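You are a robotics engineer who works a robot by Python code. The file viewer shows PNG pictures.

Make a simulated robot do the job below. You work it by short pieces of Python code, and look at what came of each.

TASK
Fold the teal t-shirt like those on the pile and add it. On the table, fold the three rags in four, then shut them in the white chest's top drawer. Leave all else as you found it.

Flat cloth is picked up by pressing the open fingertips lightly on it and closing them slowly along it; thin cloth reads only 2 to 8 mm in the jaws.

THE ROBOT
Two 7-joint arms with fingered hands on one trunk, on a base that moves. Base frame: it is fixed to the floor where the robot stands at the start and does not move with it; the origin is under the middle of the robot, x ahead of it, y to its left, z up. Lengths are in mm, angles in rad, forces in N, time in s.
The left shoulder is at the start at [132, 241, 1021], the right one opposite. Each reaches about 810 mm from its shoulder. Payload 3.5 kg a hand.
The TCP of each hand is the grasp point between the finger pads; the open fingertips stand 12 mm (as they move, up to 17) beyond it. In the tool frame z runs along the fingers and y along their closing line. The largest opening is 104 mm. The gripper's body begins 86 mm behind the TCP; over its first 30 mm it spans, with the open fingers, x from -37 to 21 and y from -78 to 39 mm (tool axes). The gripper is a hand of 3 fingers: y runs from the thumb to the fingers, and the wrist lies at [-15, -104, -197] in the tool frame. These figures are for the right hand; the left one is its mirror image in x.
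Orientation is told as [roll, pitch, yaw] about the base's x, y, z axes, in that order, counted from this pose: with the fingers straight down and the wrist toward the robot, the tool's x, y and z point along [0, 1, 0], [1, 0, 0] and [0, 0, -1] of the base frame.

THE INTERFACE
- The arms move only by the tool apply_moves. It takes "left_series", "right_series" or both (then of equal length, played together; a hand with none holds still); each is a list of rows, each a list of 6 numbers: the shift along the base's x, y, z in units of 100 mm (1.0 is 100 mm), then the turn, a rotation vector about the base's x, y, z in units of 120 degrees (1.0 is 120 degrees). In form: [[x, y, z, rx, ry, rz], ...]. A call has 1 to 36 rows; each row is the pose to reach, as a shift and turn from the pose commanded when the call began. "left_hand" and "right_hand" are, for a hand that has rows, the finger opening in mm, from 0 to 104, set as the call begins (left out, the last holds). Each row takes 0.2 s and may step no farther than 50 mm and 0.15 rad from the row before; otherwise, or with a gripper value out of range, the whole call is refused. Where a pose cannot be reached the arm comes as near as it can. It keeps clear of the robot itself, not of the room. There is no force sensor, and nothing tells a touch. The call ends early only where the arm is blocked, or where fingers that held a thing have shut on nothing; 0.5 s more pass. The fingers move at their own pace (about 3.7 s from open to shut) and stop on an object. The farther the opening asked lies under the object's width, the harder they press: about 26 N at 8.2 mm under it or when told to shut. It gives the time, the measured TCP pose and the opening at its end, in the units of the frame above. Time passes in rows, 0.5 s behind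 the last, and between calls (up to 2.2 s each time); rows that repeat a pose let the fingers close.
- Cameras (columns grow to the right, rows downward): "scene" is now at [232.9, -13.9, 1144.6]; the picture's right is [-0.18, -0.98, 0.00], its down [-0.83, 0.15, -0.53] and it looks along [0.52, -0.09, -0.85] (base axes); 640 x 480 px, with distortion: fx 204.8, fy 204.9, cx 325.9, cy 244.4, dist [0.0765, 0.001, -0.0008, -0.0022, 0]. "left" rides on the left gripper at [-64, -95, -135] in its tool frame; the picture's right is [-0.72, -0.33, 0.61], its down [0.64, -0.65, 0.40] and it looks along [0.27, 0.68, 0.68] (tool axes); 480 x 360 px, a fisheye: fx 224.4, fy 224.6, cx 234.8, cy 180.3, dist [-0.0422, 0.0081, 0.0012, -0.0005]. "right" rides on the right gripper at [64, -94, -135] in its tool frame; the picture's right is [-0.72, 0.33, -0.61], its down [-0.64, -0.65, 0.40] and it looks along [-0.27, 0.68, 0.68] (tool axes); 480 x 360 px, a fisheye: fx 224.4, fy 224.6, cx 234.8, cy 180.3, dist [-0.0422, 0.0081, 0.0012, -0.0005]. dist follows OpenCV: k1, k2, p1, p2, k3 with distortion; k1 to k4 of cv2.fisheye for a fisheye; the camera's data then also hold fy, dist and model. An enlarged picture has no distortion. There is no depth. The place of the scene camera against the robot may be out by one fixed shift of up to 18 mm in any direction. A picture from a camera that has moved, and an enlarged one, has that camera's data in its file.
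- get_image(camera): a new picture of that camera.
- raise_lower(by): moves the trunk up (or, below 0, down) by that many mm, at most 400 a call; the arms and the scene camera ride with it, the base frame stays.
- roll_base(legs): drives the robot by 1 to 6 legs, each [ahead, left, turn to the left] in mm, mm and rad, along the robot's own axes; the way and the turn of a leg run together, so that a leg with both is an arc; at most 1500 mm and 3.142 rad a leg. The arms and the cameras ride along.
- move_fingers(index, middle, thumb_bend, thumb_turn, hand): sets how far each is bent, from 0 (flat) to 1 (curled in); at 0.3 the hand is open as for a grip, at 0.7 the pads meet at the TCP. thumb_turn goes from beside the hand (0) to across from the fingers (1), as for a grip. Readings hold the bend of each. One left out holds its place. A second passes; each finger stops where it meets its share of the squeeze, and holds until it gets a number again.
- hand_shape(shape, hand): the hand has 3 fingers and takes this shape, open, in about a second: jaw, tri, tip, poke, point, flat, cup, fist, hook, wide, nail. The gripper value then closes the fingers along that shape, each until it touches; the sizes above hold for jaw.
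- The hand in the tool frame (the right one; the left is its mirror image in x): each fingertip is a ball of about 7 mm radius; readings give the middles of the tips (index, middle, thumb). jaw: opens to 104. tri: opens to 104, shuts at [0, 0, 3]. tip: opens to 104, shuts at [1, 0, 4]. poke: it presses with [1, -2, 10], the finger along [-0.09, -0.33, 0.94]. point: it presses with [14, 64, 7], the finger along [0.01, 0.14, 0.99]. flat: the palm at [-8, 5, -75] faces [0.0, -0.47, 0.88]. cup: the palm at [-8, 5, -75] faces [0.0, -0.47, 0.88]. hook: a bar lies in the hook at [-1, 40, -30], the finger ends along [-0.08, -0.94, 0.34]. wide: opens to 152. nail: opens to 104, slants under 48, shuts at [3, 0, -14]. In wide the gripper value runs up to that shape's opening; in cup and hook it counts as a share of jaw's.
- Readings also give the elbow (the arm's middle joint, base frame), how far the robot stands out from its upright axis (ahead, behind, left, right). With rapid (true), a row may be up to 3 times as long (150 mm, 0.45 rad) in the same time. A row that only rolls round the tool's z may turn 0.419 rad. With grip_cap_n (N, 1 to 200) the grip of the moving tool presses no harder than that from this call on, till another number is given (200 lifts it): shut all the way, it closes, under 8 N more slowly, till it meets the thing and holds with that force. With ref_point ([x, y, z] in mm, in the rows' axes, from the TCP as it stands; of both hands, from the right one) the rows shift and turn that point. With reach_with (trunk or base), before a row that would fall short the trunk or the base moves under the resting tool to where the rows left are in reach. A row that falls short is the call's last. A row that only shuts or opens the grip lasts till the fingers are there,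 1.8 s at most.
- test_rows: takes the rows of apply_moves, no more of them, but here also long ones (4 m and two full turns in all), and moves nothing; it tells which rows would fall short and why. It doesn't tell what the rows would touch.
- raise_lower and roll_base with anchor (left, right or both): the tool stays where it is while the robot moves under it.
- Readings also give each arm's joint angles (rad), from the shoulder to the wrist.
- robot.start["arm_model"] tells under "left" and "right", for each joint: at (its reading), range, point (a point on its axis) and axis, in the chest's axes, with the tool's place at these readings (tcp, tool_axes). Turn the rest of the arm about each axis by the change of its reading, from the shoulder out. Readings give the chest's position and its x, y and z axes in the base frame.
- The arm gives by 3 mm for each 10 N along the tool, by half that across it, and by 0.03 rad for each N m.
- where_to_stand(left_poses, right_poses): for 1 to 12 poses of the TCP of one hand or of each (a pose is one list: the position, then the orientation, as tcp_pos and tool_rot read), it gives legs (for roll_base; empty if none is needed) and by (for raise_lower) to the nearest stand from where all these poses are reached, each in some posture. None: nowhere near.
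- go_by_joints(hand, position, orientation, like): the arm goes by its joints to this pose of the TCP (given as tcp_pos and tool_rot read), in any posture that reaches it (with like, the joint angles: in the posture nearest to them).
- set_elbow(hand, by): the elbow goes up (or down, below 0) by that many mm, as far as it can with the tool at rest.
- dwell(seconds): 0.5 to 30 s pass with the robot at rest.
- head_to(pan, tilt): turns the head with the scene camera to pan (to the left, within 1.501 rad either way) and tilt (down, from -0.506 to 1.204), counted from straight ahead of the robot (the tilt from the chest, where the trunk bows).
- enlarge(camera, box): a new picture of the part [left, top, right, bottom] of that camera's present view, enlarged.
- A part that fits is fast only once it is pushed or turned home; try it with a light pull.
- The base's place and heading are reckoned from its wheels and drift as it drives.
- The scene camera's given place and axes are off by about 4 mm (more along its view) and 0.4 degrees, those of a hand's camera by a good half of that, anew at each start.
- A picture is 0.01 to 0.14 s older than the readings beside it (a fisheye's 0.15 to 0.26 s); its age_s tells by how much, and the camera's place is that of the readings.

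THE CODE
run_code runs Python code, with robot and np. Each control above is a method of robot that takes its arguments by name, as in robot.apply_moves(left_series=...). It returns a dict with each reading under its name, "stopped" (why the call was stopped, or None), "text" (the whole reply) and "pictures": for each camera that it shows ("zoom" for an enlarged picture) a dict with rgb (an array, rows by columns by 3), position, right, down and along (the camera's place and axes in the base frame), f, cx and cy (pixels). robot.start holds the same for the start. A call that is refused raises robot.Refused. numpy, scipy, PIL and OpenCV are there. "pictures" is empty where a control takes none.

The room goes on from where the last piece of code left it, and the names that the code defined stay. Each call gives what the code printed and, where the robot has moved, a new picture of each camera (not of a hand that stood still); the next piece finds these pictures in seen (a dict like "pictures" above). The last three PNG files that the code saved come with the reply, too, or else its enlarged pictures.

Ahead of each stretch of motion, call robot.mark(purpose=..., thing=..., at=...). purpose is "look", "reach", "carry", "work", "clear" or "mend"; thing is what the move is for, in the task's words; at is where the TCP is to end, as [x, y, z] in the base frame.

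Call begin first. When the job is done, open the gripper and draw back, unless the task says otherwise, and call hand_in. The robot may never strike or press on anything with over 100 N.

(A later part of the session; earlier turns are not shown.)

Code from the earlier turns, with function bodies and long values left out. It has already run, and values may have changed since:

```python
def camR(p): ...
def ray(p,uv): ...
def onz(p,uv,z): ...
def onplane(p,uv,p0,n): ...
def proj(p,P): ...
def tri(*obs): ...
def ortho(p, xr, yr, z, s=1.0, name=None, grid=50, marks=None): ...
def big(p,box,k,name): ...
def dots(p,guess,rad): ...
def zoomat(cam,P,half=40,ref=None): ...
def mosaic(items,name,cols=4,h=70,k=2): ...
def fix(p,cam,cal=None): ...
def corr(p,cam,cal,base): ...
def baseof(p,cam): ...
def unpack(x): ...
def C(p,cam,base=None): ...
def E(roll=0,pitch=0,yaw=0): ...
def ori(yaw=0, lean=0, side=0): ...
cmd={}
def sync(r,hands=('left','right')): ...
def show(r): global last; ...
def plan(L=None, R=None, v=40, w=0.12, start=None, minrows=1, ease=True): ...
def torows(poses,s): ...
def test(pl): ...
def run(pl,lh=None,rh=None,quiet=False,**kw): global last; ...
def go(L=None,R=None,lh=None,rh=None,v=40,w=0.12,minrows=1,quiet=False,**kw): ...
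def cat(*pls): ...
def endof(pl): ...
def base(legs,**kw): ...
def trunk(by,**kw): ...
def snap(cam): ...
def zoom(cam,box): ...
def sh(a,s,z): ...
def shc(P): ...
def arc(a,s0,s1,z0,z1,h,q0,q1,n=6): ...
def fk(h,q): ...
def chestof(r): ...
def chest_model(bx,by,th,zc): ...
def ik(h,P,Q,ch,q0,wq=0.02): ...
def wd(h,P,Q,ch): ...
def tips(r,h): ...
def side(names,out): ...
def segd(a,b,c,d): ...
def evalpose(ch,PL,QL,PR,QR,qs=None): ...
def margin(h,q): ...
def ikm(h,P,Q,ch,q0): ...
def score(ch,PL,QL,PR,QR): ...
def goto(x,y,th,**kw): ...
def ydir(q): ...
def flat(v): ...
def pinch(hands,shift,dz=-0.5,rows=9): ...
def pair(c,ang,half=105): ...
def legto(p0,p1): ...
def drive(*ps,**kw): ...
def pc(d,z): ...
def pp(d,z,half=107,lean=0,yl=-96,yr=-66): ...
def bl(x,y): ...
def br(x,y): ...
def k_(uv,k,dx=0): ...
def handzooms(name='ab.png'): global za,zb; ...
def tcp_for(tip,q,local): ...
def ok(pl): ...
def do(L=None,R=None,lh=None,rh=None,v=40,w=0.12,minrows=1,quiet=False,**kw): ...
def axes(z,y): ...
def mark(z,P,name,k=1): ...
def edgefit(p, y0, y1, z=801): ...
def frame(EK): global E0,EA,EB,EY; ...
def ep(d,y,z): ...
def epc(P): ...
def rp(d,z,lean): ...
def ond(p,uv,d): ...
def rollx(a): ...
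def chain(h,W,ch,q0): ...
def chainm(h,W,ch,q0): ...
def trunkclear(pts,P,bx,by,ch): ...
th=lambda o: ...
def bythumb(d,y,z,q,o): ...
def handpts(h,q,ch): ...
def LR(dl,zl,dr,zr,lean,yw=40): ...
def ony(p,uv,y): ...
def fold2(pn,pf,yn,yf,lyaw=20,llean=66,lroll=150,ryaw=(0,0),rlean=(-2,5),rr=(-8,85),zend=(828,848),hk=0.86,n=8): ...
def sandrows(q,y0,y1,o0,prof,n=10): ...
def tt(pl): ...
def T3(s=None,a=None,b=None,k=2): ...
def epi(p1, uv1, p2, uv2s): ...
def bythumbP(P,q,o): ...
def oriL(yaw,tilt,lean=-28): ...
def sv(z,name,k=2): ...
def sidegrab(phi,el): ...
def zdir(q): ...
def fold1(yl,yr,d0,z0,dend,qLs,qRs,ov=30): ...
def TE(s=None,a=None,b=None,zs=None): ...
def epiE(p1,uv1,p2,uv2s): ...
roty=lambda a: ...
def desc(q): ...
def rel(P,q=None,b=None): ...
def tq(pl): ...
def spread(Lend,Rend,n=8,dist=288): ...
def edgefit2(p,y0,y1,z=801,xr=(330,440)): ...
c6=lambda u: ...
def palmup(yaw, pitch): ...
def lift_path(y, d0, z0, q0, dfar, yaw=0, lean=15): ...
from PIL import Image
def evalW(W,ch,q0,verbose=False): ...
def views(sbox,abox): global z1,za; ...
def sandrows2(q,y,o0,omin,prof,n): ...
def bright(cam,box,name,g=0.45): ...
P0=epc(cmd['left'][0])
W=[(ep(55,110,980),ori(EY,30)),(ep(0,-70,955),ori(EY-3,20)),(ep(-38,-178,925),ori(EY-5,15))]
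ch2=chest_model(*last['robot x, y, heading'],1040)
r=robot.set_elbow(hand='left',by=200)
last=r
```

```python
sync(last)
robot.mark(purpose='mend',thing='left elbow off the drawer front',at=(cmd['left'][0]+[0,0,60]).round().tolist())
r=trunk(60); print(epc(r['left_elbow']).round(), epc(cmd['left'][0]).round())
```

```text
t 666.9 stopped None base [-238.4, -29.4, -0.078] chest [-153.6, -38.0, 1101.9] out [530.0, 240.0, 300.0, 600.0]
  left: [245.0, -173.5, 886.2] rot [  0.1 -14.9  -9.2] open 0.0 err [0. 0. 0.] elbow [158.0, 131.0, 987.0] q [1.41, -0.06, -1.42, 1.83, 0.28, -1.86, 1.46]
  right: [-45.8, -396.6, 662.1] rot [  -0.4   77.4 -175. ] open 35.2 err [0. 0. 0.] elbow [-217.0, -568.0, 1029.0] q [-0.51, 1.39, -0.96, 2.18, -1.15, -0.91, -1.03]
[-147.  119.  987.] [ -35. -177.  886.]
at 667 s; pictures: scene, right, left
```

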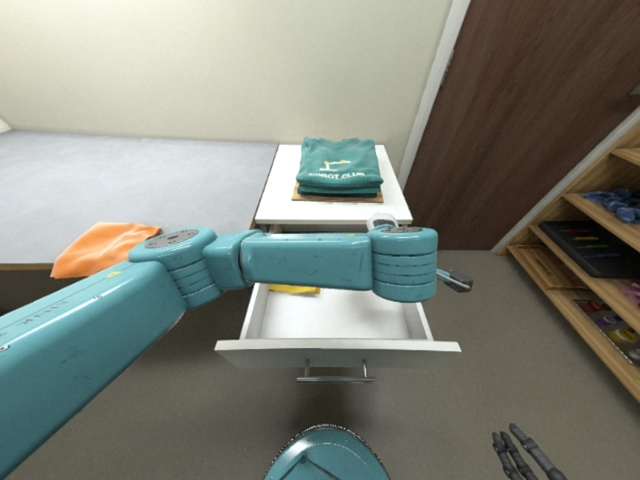

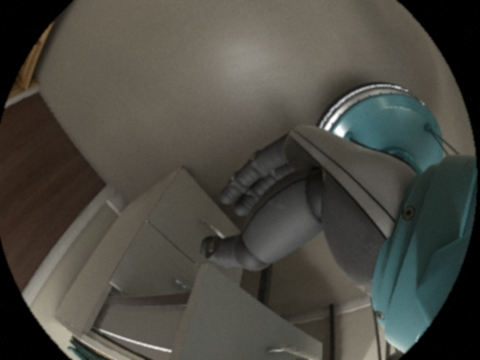

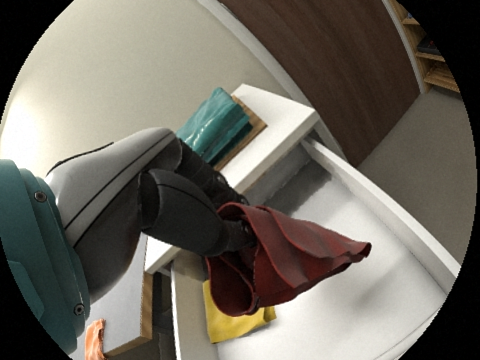

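```python
z1=zoom('scene',[200,270,480,400])
Image.fromarray(z1['rgb']).resize((z1['rgb'].shape[1]*2,z1['rgb'].shape[0]*2),Image.LANCZOS).save('s.png')
qa=ori(EY-6,15)
W=[(ep(-40,-172,803),qa),(ep(20,-178,765),qa),(ep(62,-182,733),qa),(ep(103,-186,672),qa),(ep(138,-166,675),qa)]
print(evalW(W,chestof(last),np.array(last['left_joint angles']),True)[:2])
pl=plan(L=W,v=16); tt(pl)
t=robot.test_rows(left_series=torows(pl['left'],cmd['left'])); print(t['text'])
```

```text
[1.42, -0.01, -1.69, 1.79, 0.28, -1.67, 1.68] 0.33 [-145.  135.  984.] [-190. -141.  967.]
   [1.28, -0.03, -1.57, 1.51, 0.15, -1.45, 1.5] 0.38 [-163.  130.  948.] [-130. -147.  929.]
   [1.26, -0.08, -1.57, 1.25, 0.13, -1.25, 1.47] 0.32 [-168.  112.  945.] [ -88. -151.  897.]
   [1.19, -0.25, -1.57, 0.75, 0.07, -0.92, 1.47] 0.15 [-190.   64.  935.] [ -47. -155.  836.]
   [1.24, -0.28, -1.57, 0.57, 0.15, -0.77, 1.41] 0.12 [-186.   55.  948.] [ -12. -135.  839.]
([0.33, 0.38, 0.32, 0.15, 0.12], [-0.01, -0.03, -0.08, -0.25, -0.28])
21 every row is in reach left 
every row is in reach
left fingertips at the last pose, as now bent (base frame): [[419.0, -185.0, 673.0], [425.0, -172.0, 673.0], [408.0, -175.0, 670.0]]
at 668 s; pictures: scene, s.png
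```

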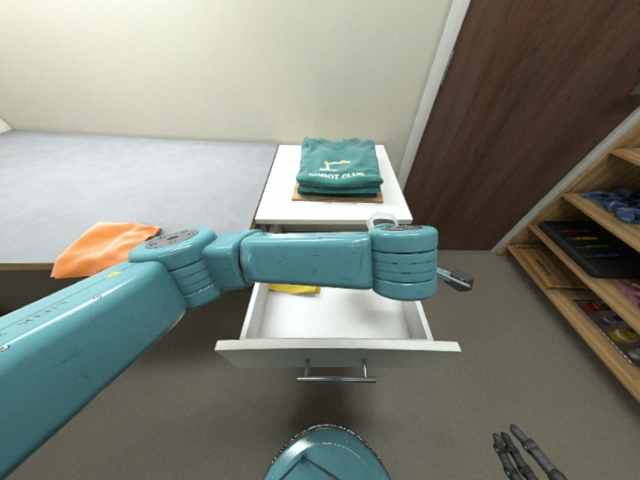

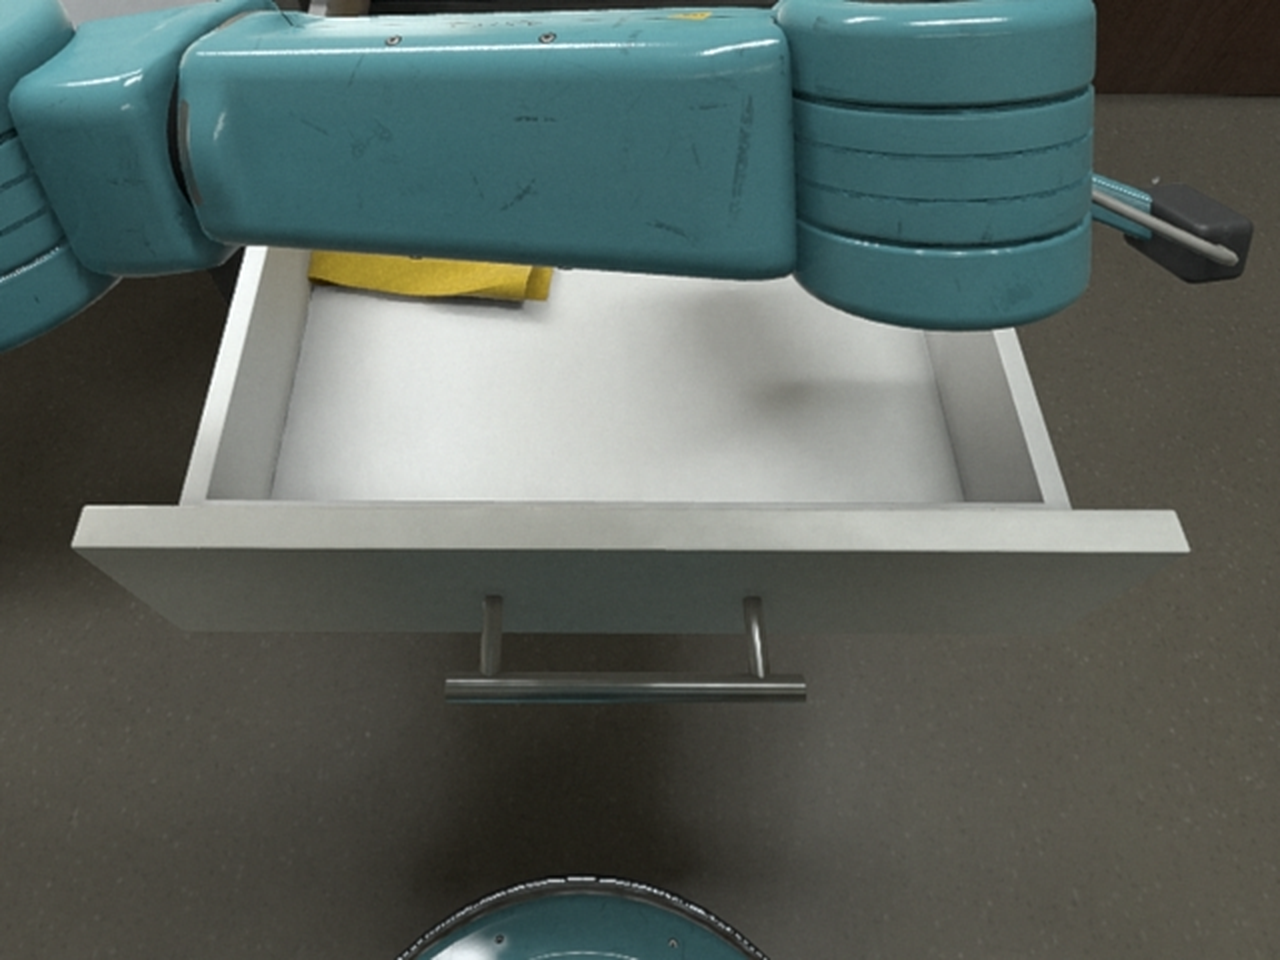

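```python
for uv,z in [((72,546),776),((1190,551),776),((83,507),776),((1175,511),776),((207,500),742),((1045,503),742),((445,688),692),((805,688),692),((310,280),655),((523,300),655),((548,300),647)]:
    print(uv,epc(onz(z1,k_(uv,2),z)).round())
za=zoom('left',[190,170,390,350])
im=(255*(za['rgb']/255.)**0.6).astype(np.uint8)
Image.fromarray(im).resize((im.shape[1]*2,im.shape[0]*2),Image.LANCZOS).save('ab.png')
zb=snap('right'); Image.fromarray((255*(zb['rgb']/255.)**0.6).astype(np.uint8)).resize((960,720),Image.LANCZOS).save('b.png')
```

```text
(72, 546) [-195.  150.  776.]
(1190, 551) [-197. -334.  776.]
(83, 507) [-179.  151.  776.]
(1175, 511) [-180. -334.  776.]
(207, 500) [-165.  109.  742.]
(1045, 503) [-166. -293.  742.]
(445, 688) [-235.   -7.  692.]
(805, 688) [-234. -177.  692.]
(310, 280) [  1. 108. 655.]
(523, 300) [-14. -33. 655.]
(548, 300) [ -9. -49. 647.]
at 668 s; pictures: ab.png, b.png
```

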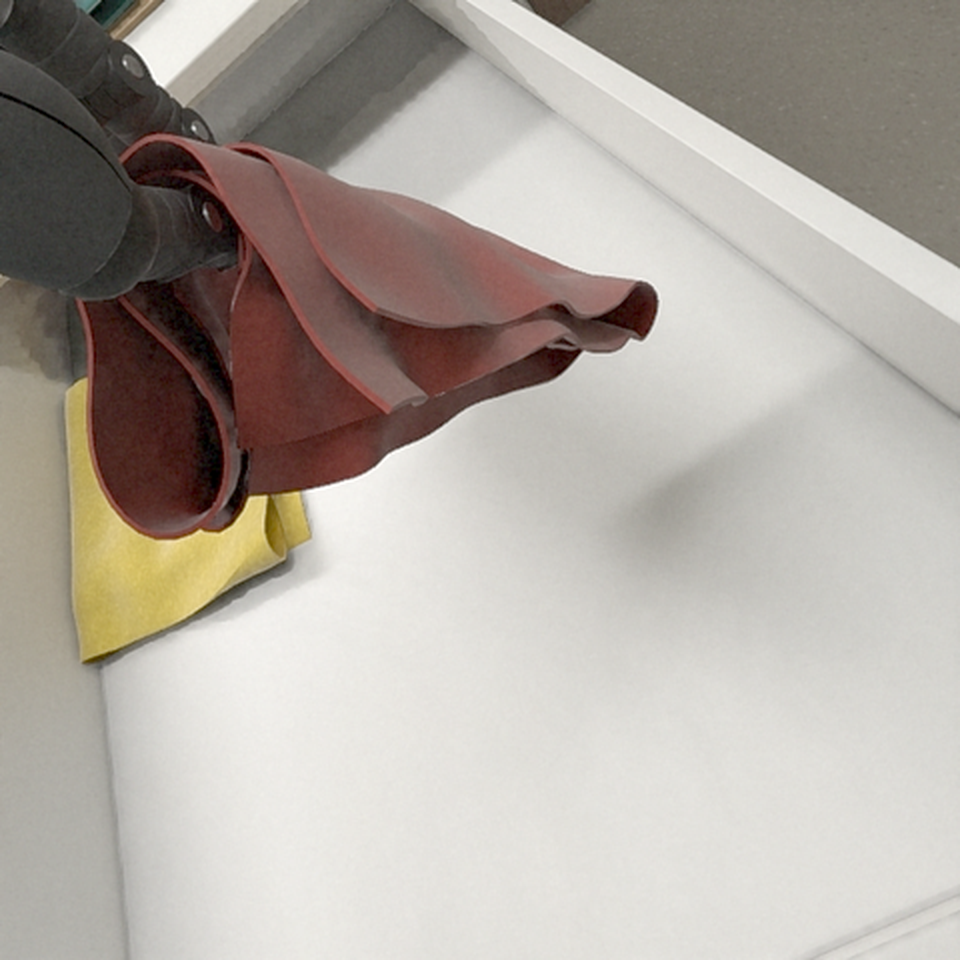

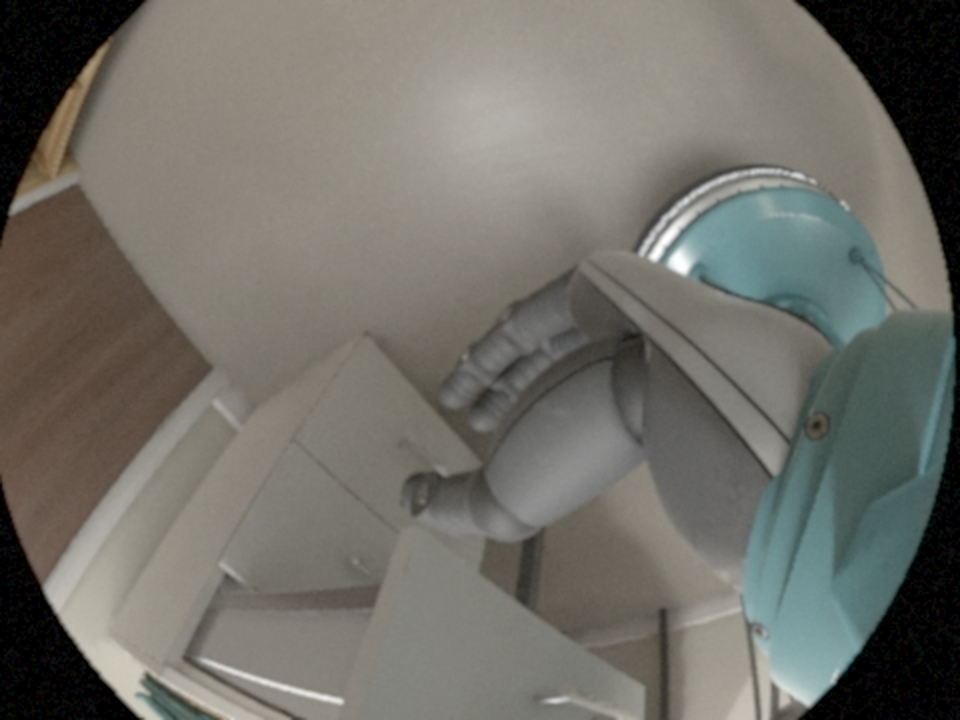

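```python
qa=ori(EY-6,12)
robot.mark(purpose='carry',thing='red rag',at=ep(103,-186,672).round().tolist())
r=do(L=[(ep(-45,-172,806),qa)],v=18)
print(epc(r['left_elbow']).round())
z1=zoom('scene',[310,250,440,350]); za=zoom('left',[190,170,400,360])
Image.fromarray(z1['rgb']).resize((z1['rgb'].shape[1]*2,z1['rgb'].shape[0]*2),Image.LANCZOS).save('s.png')
im=(255*(za['rgb']/255.)**0.6).astype(np.uint8)
Image.fromarray(im).resize((im.shape[1]*2,im.shape[0]*2),Image.LANCZOS).save('ab.png')
```

```text
t 669.9 stopped None base [-238.5, -29.4, -0.078] chest [-154.2, -37.9, 1102.0] out [520.0, 240.0, 290.0, 600.0]
  left: [235.1, -168.1, 807.0] rot [ -0.1 -12.  -10.7] open 0.0 err [-0.8 -0.3  1. ] elbow [157.0, 147.0, 977.0] q [1.39, -0.01, -1.62, 1.79, 0.31, -1.69, 1.62]
  right: [-47.0, -396.6, 662.8] rot [  -0.4   77.5 -175. ] open 35.2 err [-1.2  0.   0.7] elbow [-217.0, -568.0, 1030.0] q [-0.52, 1.39, -0.96, 2.18, -1.16, -0.91, -1.03]
[-149.  135.  977.]
at 670 s; pictures: scene, left, s.png, ab.png
```

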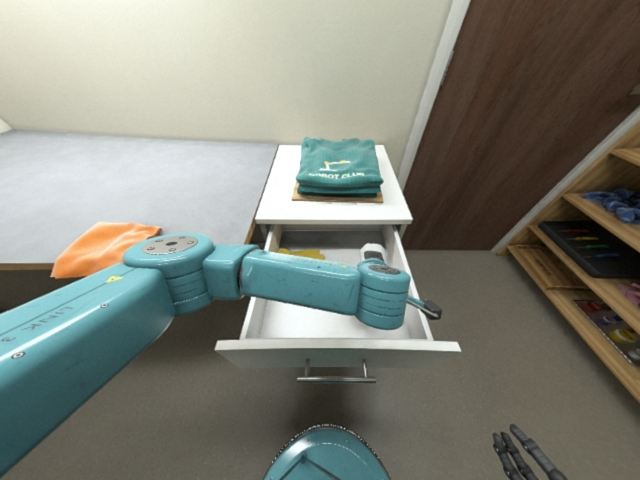

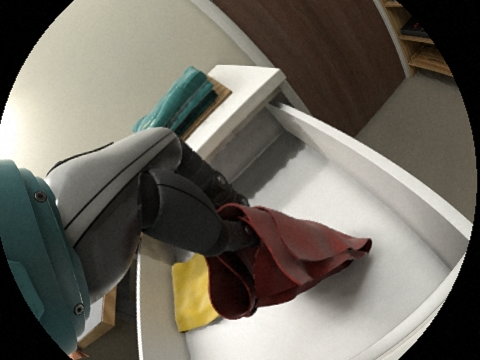

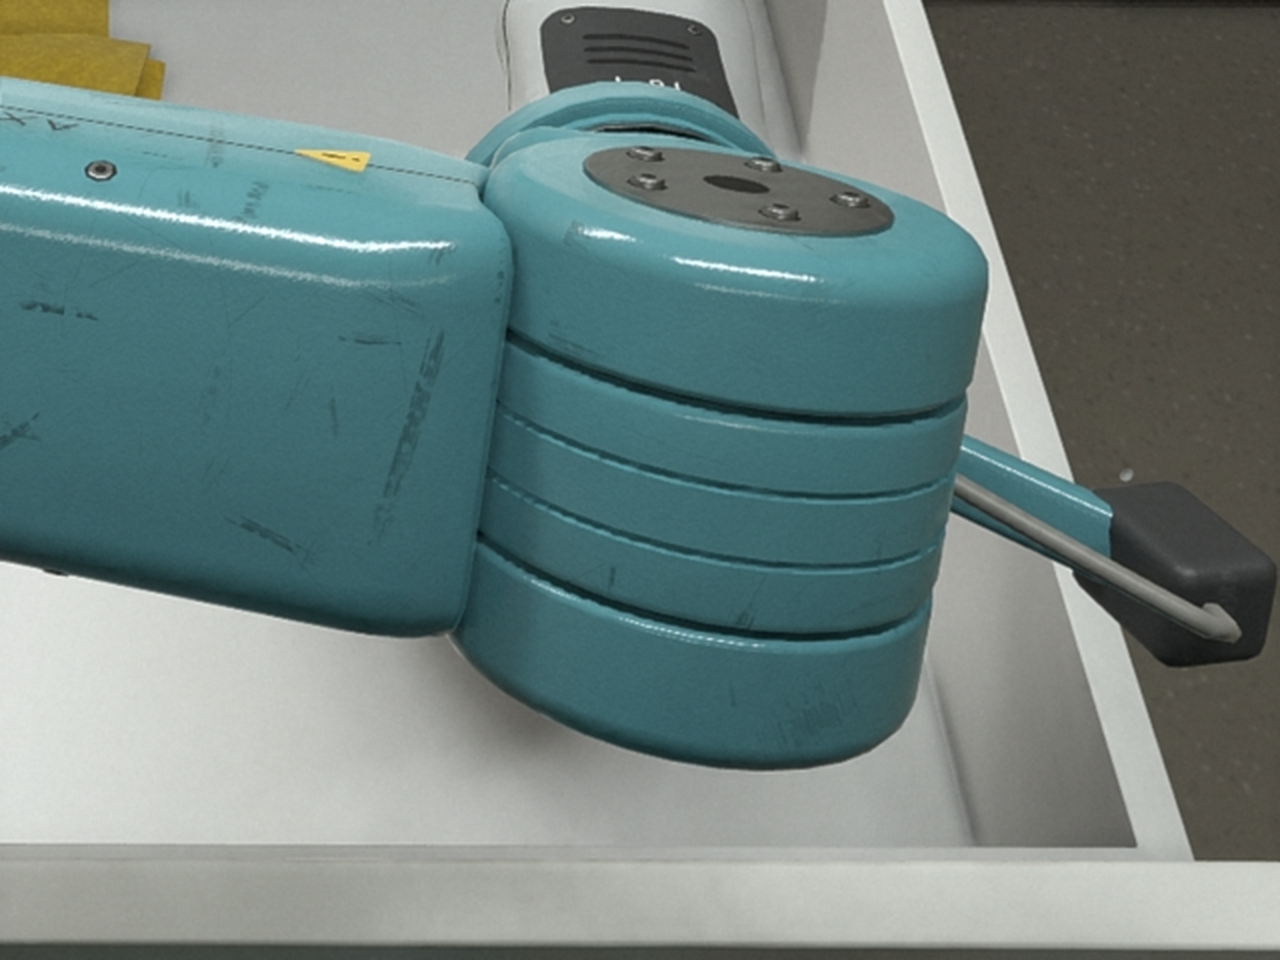

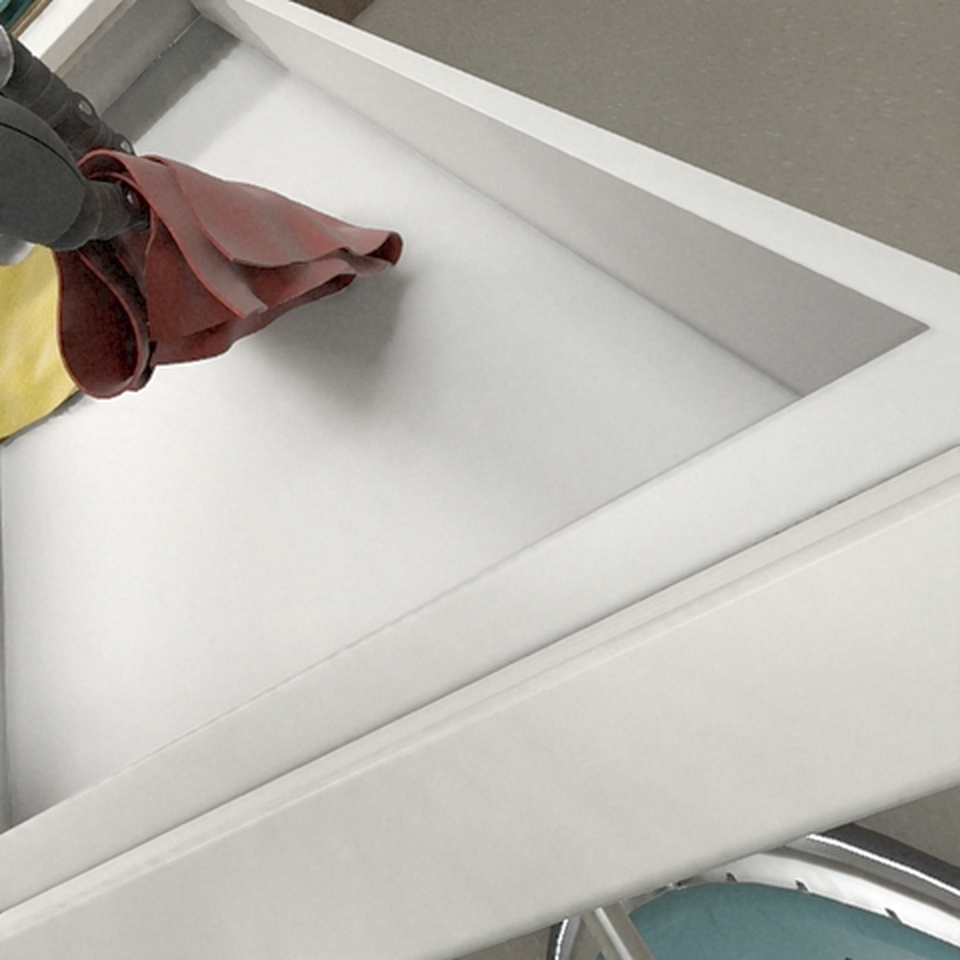

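```python
def atdist(p,uv,C0,L):
    d=ray(p,k_(uv,2))[0]; d=d/np.linalg.norm(d); o=np.array(p['position'],float); b=d@(C0-o); c=(C0-o)@(C0-o)-L*L
    return epc(o+d*(b+np.sqrt(max(b*b-c,0)))).round()
C0=np.array(last['left_tcp_pos'])
for uv,L in [((402,245),148),((350,280),148),((250,312),92),((135,392),92)]: print(uv,atdist(za,uv,C0,L))
qa=ori(EY-6,12)
r=do(L=[(ep(-25,-174,783),qa),(ep(15,-178,760),qa),(ep(52,-181,733),qa)],v=13)
print(epc(r['left_elbow']).round())
def views2(sbox,abox,g=0.65):
    global z1,za
    z1=zoom('scene',sbox); za=zoom('left',abox)
    for z,n in((z1,'s.png'),(za,'ab.png')):
        im=(255*(z['rgb']/255.)**g).astype(np.uint8)
        Image.fromarray(im).resize((im.shape[1]*2,im.shape[0]*2),Image.LANCZOS).save(n)
views2([310,240,430,330],[190,160,410,360])
```

```text
(402, 245) [ -77. -240.  679.]
(350, 280) [ -70. -209.  666.]
(250, 312) [ -77. -166.  721.]
(135, 392) [ -89. -111.  754.]
t 673.4 stopped None base [-238.5, -29.4, -0.078] chest [-153.8, -37.8, 1101.0] out [620.0, 240.0, 300.0, 600.0]
  left: [330.2, -184.5, 734.5] rot [ -0.2 -12.  -10.7] open 0.0 err [-1.6  0.1  1.5] elbow [143.0, 128.0, 954.0] q [1.31, -0.07, -1.61, 1.29, 0.24, -1.28, 1.49]
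  right: [-47.1, -396.5, 662.9] rot [  -0.3   77.5 -174.9] open 35.2 err [-1.3  0.1  0.8] elbow [-217.0, -568.0, 1030.0] q [-0.52, 1.4, -0.96, 2.18, -1.16, -0.92, -1.03]
[-162.  115.  954.]
at 674 s; pictures: scene, left, s.png, ab.png
```

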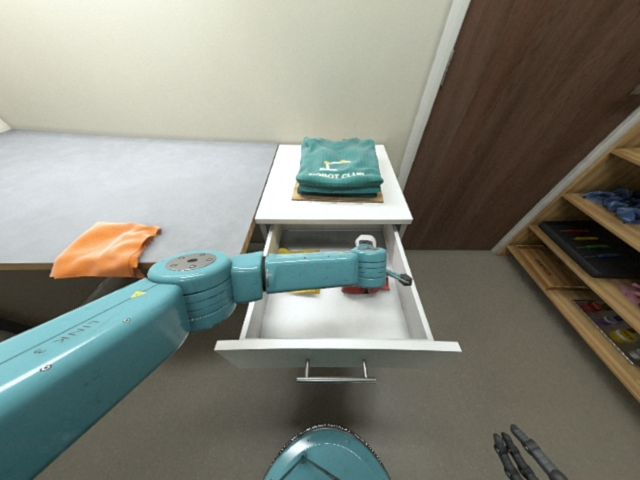

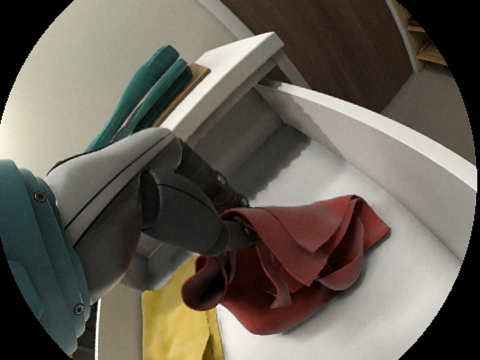

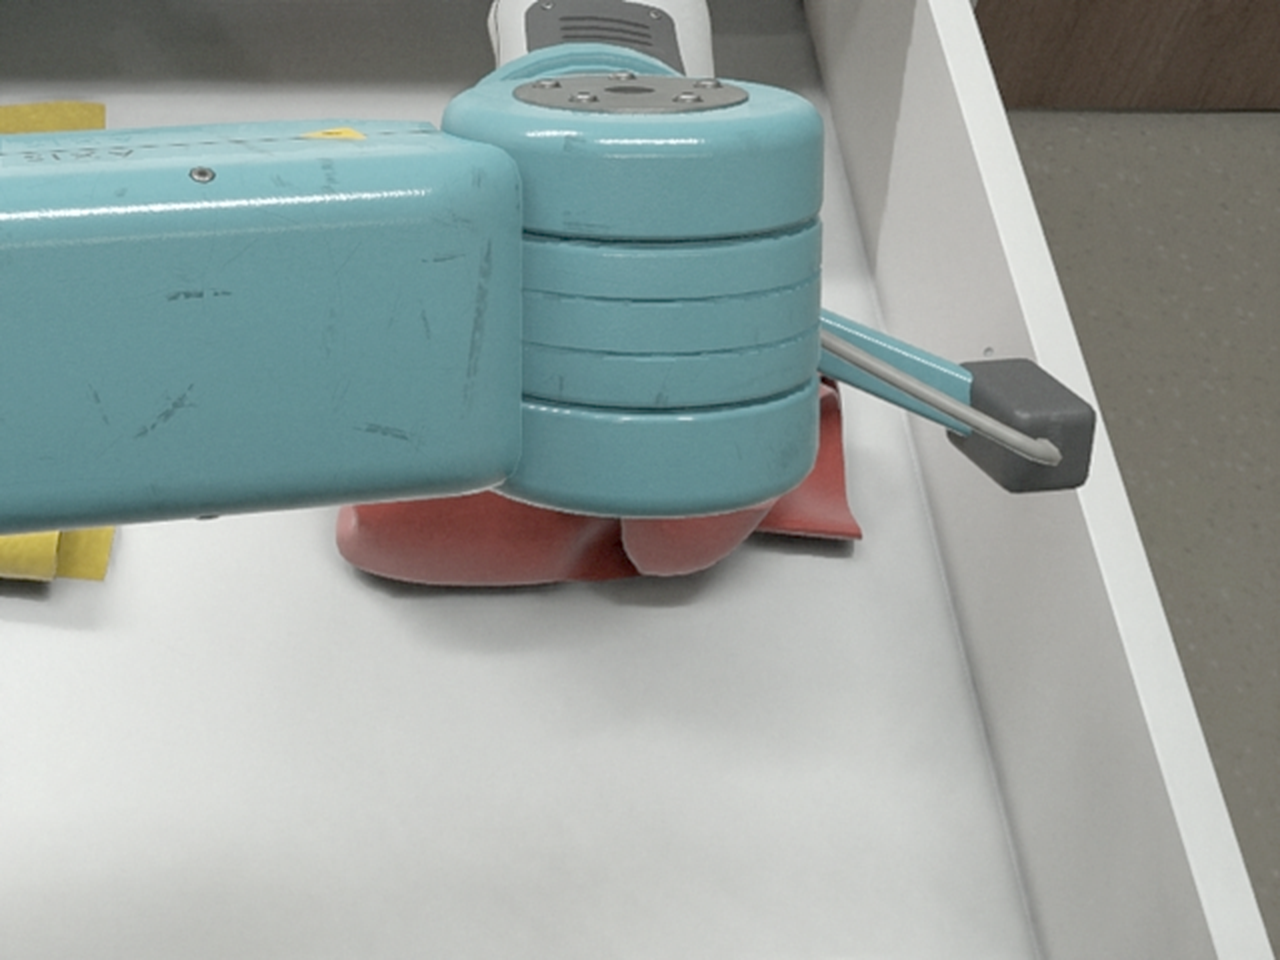

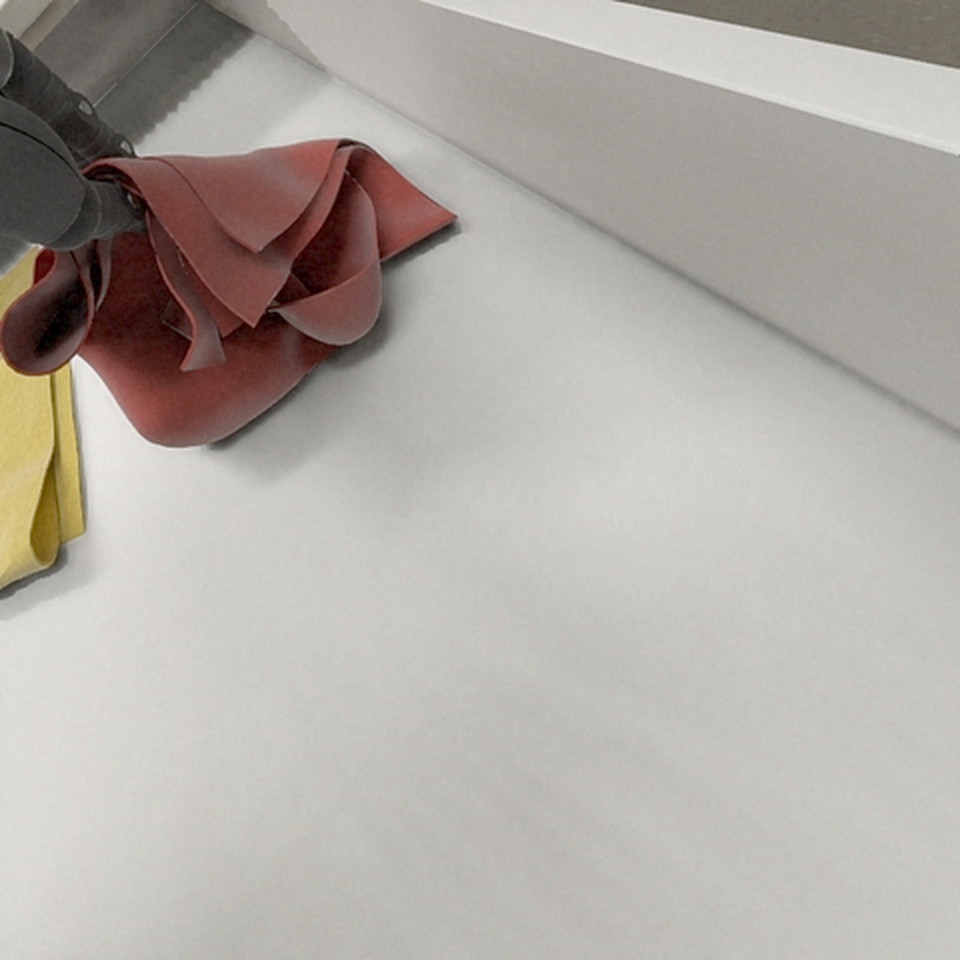

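```python
for uv in [(860,538),(340,540),(450,585),(640,575),(835,385)]: print(uv,[epc(onz(z1,k_(uv,2),z)).round() for z in (648,665)])
TE((860,538),(457,217)); TE((835,385),(350,142))
epiE(z1,(340,540),za,[(80,360),(110,395),(140,435),(180,447),(220,440)])
epiE(z1,(640,575),za,[(280,310),(310,338),(345,346),(375,325),(382,280)])
zb=bright('left',[180,180,410,360],'ab.png',0.6)
zc=bright('left',[260,185,400,310],'b.png',0.6)
```

```text
(860, 538) [array([   3., -269.,  648.]), array([  -7., -263.,  665.])]
(340, 540) [array([   2., -117.,  648.]), array([  -7., -116.,  665.])]
(450, 585) [array([ -12., -148.,  648.]), array([ -21., -146.,  665.])]
(640, 575) [array([  -9., -203.,  648.]), array([ -18., -200.,  665.])]
(835, 385) [array([  55., -272.,  648.]), array([  44., -266.,  665.])]
[  -5.3 -265.1  661.8] [0.7 0.7]
[  36.5 -262.4  676. ] [0.6 0.6]
(340, 540) [  -8.1 -116.   666.5] [0.1 0.1]
(640, 575) [ -14.8 -201.   658.7] [0. 0.]
at 674 s; pictures: ab.png, b.png
```

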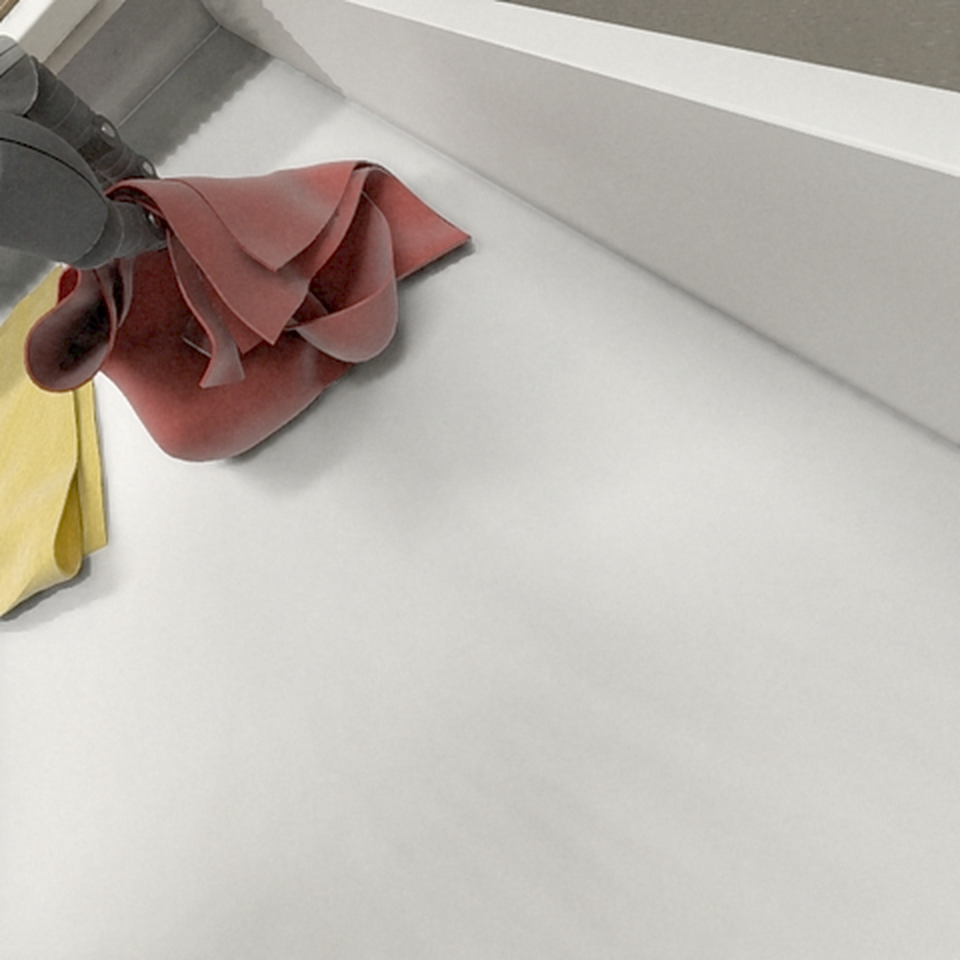

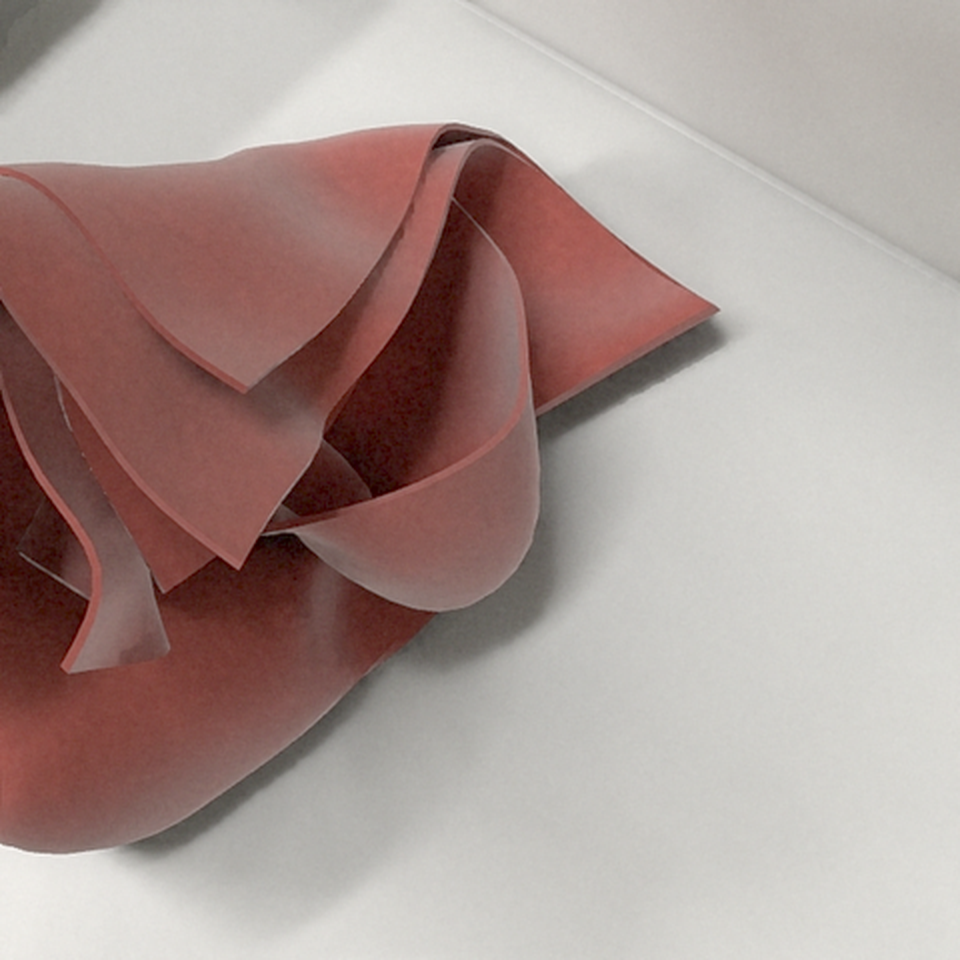

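```python
W=[(ep(82,-180,720),ori(EY-6,6)),(ep(104,-180,695),ori(EY-6,6)),(ep(113,-180,673),ori(EY-6,10))]
print(evalW(W,chestof(last),np.array(last['left_joint angles']),True)[:2])
r=do(L=W,v=11)
print(epc(r['left_elbow']).round())
views2([310,230,430,320],[170,140,420,360])
```

```text
[1.34, -0.15, -1.57, 1.02, 0.4, -1.13, 1.34] 0.25 [-161.   93.  965.] [ -40. -152.  905.]
   [1.31, -0.24, -1.57, 0.76, 0.41, -0.97, 1.28] 0.16 [-172.   67.  962.] [ -18. -152.  880.]
   [1.25, -0.29, -1.57, 0.63, 0.27, -0.86, 1.34] 0.11 [-185.   53.  949.] [ -22. -151.  849.]
([0.25, 0.16, 0.11], [-0.15, -0.24, -0.29])
t 676.2 stopped None base [-238.5, -29.4, -0.078] chest [-153.9, -37.9, 1101.0] out [680.0, 240.0, 310.0, 600.0]
  left: [391.7, -188.9, 674.5] rot [ -0.2  -9.7 -10.8] open 0.0 err [-1.  -0.3  1.5] elbow [116.0, 70.0, 950.0] q [1.25, -0.28, -1.57, 0.65, 0.28, -0.87, 1.33]
  right: [-47.1, -396.6, 662.9] rot [  -0.3   77.5 -175. ] open 35.2 err [-1.3  0.   0.8] elbow [-217.0, -568.0, 1030.0] q [-0.52, 1.4, -0.96, 2.18, -1.16, -0.92, -1.03]
[-184.   55.  950.]
at 677 s; pictures: scene, left, s.png, ab.png
```

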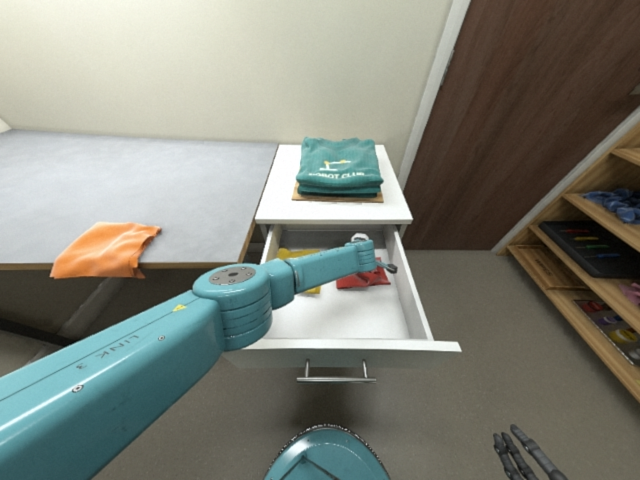

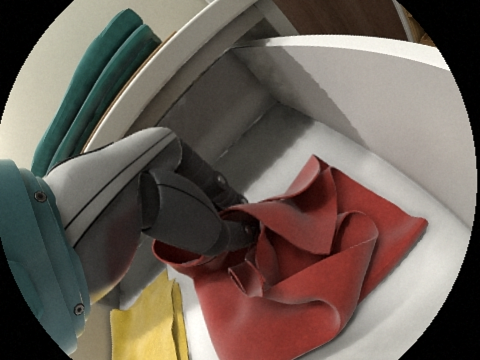

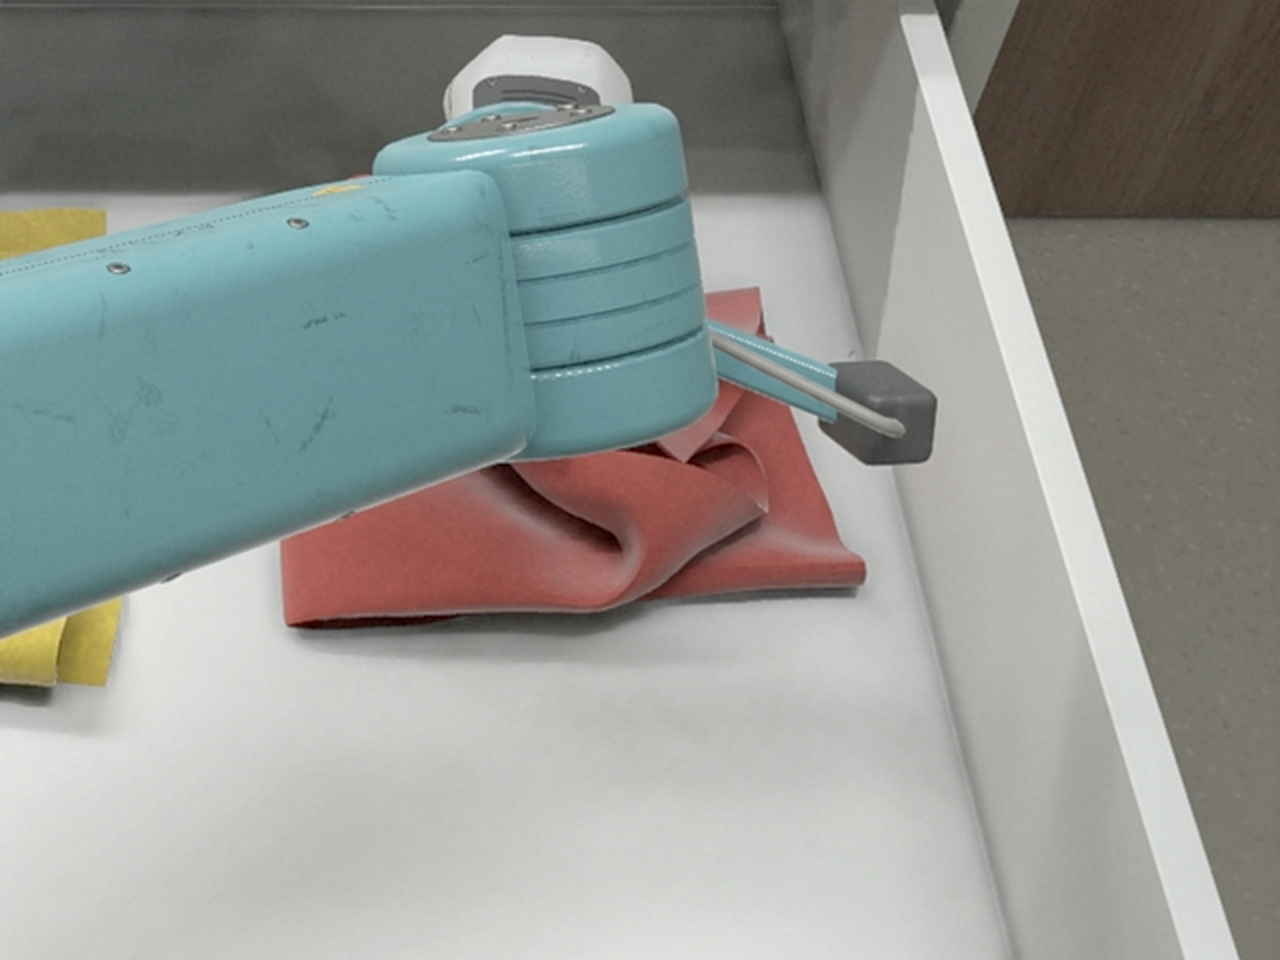

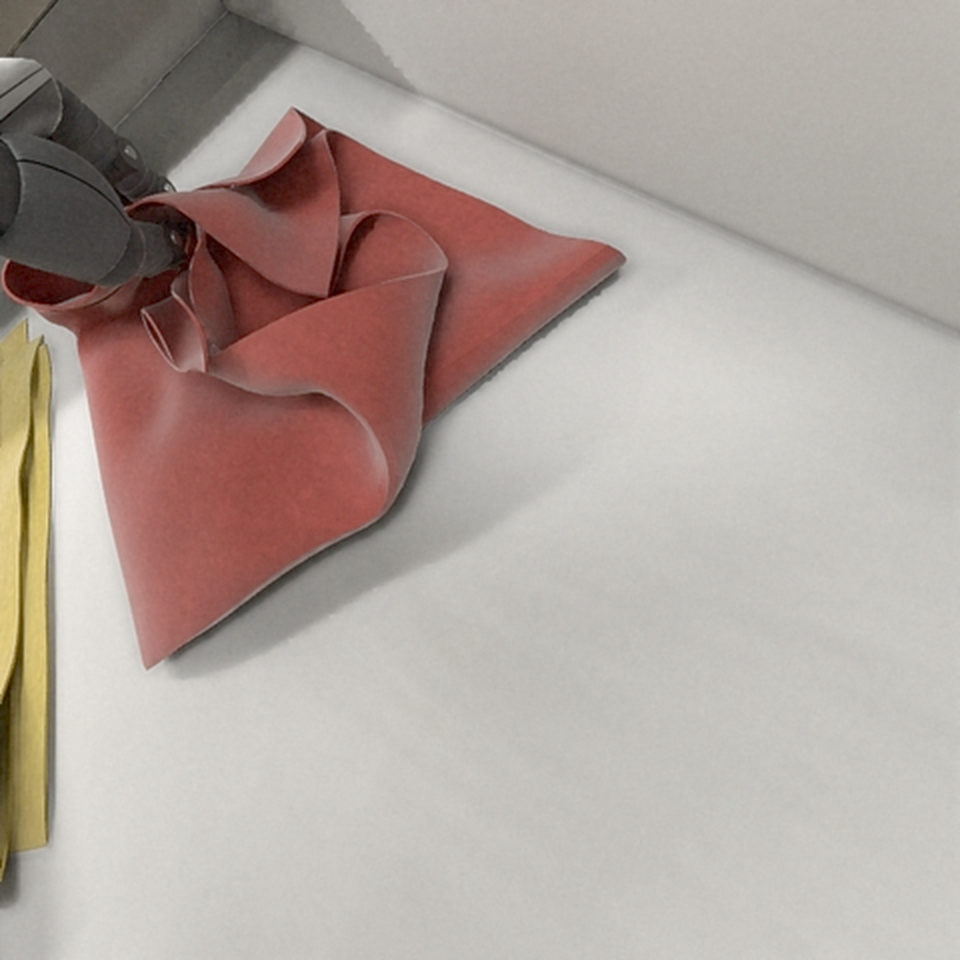

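```python
print([epc(t).round() for t in tips(last,'left')])
TE((765,511),(445,265)); TE((686,462),(328,296)); TE((758,288),(293,108)); TE((865,575),(625,258)); TE((288,626),(148,668)); TE((620,548),(388,490))
robot.mark(purpose='work',thing='red rag',at=ep(140,-225,675).round().tolist())
rows=[]
for t in np.arange(1,13)*0.2:
    o=min(28*t,26)
    q=ori(EY+np.interp(t,[0,0.4,2.4],[-6,-6,-32]),np.interp(t,[0,1.4],[10,18]))
    rows.append(bythumb(np.interp(t,[0,0.6,1.4,2.4],[105,106,122,122]),np.interp(t,[0,0.6,1.4,2.4],[-180,-180,-188,-222]),667,q,o))
print(epc(rows[-1][0]).round())
print(evalW(rows[2::3],chestof(last),np.array(last['left_joint angles']),True)[:2])
pl={'left':rows}; print(tt(pl))
```

```text
[array([ 114., -188.,  670.]), array([ 119., -175.,  670.]), array([ 102., -179.,  669.])]
[  35.7 -244.4  667. ] [0.6 0.6]
[  38.6 -217.4  688.5] [0.5 0.5]
[ 120.6 -256.7  665.7] [0. 0.]
[  16.4 -270.6  663.7] [0.4 0.4]
[   5.3 -102.3  652.8] [0.5 0.5]
[   7.9 -198.2  685.5] [5.2 5.2]
[ 138. -232.  676.]
   [1.23, -0.28, -1.57, 0.63, 0.18, -0.8, 1.36] 0.13 [-186.   56.  945.] [ -22. -145.  841.]
   [1.24, -0.29, -1.57, 0.54, 0.15, -0.6, 1.29] 0.11 [-187.   53.  946.] [ -10. -132.  835.]
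   [1.24, -0.36, -1.57, 0.36, 0.24, -0.39, 1.13] 0.04 [-194.   33.  952.] [  -1. -130.  832.]
   [1.25, -0.4, -1.57, 0.27, 0.48, -0.24, 0.82] -0.08 [-198.   22.  957.] [   3. -129.  833.]
([0.13, 0.11, 0.04, -0.08], [-0.28, -0.29, -0.36, -0.4])
12 left hand would fall short: row 11, 12 (row 11: joint 2 at its end (1 is at the shoulder); short by 7.0 mm and 0.035 rad; the last pose is in reach with the trunk moved by -100.0 mm; with reach_with the robot looks for a place from which the rows are in reach) left 
False
at 677 s; pictures: scene
```

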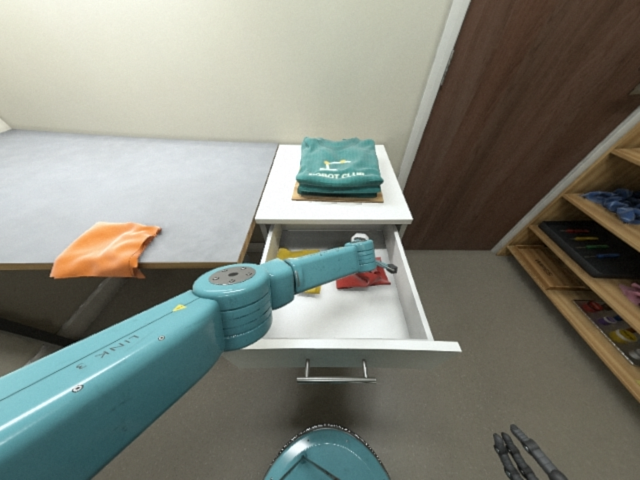

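```python
ch2=chest_model(*last['robot x, y, heading'],1052)
print(evalW([cmd['left']]+rows[2::3],ch2,np.array(last['left_joint angles']),True)[:2])
r=trunk(-48,anchor='left'); print(epc(r['left_elbow']).round(),epc(cmd['left'][0]).round())
pl={'left':rows}
if r['stopped'] is None and epc(r['left_elbow'])[2]>870 and tt(pl):
    r=run(pl,lh=26); print(epc(r['left_elbow']).round())
views2([310,220,440,320],[170,140,420,360])
```

```text
[1.39, -0.17, -1.57, 0.98, 0.32, -1.09, 1.37] 0.24 [-148.   91.  913.] [ -22. -151.  849.]
   [1.37, -0.15, -1.57, 0.99, 0.24, -1.03, 1.37] 0.25 [-149.   95.  908.] [ -22. -145.  841.]
   [1.37, -0.14, -1.57, 0.95, 0.21, -0.86, 1.3] 0.27 [-148.  100.  908.] [ -10. -133.  835.]
   [1.37, -0.15, -1.57, 0.88, 0.25, -0.7, 1.18] 0.25 [-149.   95.  909.] [  -1. -130.  832.]
   [1.39, -0.21, -1.57, 0.77, 0.38, -0.54, 0.99] 0.19 [-151.   79.  914.] [  10. -134.  832.]
([0.24, 0.25, 0.27, 0.25, 0.19], [-0.17, -0.15, -0.14, -0.15, -0.21])
t 678.5 stopped None base [-238.5, -29.4, -0.078] chest [-134.3, -39.4, 1053.2] out [680.0, 240.0, 300.0, 600.0]
  left: [391.5, -188.4, 675.4] rot [ -0.1  -9.7 -10.8] open 0.0 err [0. 0. 0.] elbow [159.0, 106.0, 912.0] q [1.38, -0.14, -1.56, 1.02, 0.31, -1.11, 1.37]
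  right: [-47.0, -396.7, 615.2] rot [  -0.3   77.5 -174.8] open 35.2 err [0. 0. 0.] elbow [-206.0, -568.0, 982.0] q [-0.57, 1.38, -0.91, 2.17, -1.23, -0.94, -1.0]
[-144.   95.  912.] [ 112. -180.  675.]
12 every row is in reach left 
t 681.4 stopped None base [-238.5, -29.4, -0.078] chest [-134.3, -39.5, 1053.2] out [710.0, 240.0, 300.0, 600.0]
  left: [413.3, -243.5, 675.3] rot [  0.3 -18.2 -36.8] open 26.9 err [-0.2 -0.9 -1. ] elbow [157.0, 92.0, 919.0] q [1.4, -0.19, -1.64, 0.8, 0.38, -0.55, 1.07]
  right: [-46.8, -396.7, 615.0] rot [  -0.3   77.5 -174.8] open 35.2 err [ 0.2  0.  -0.2] elbow [-206.0, -568.0, 982.0] q [-0.57, 1.38, -0.91, 2.17, -1.23, -0.94, -1.0]
[-145.   80.  919.]
at 681 s; pictures: scene, right, left, s.png, ab.png
```

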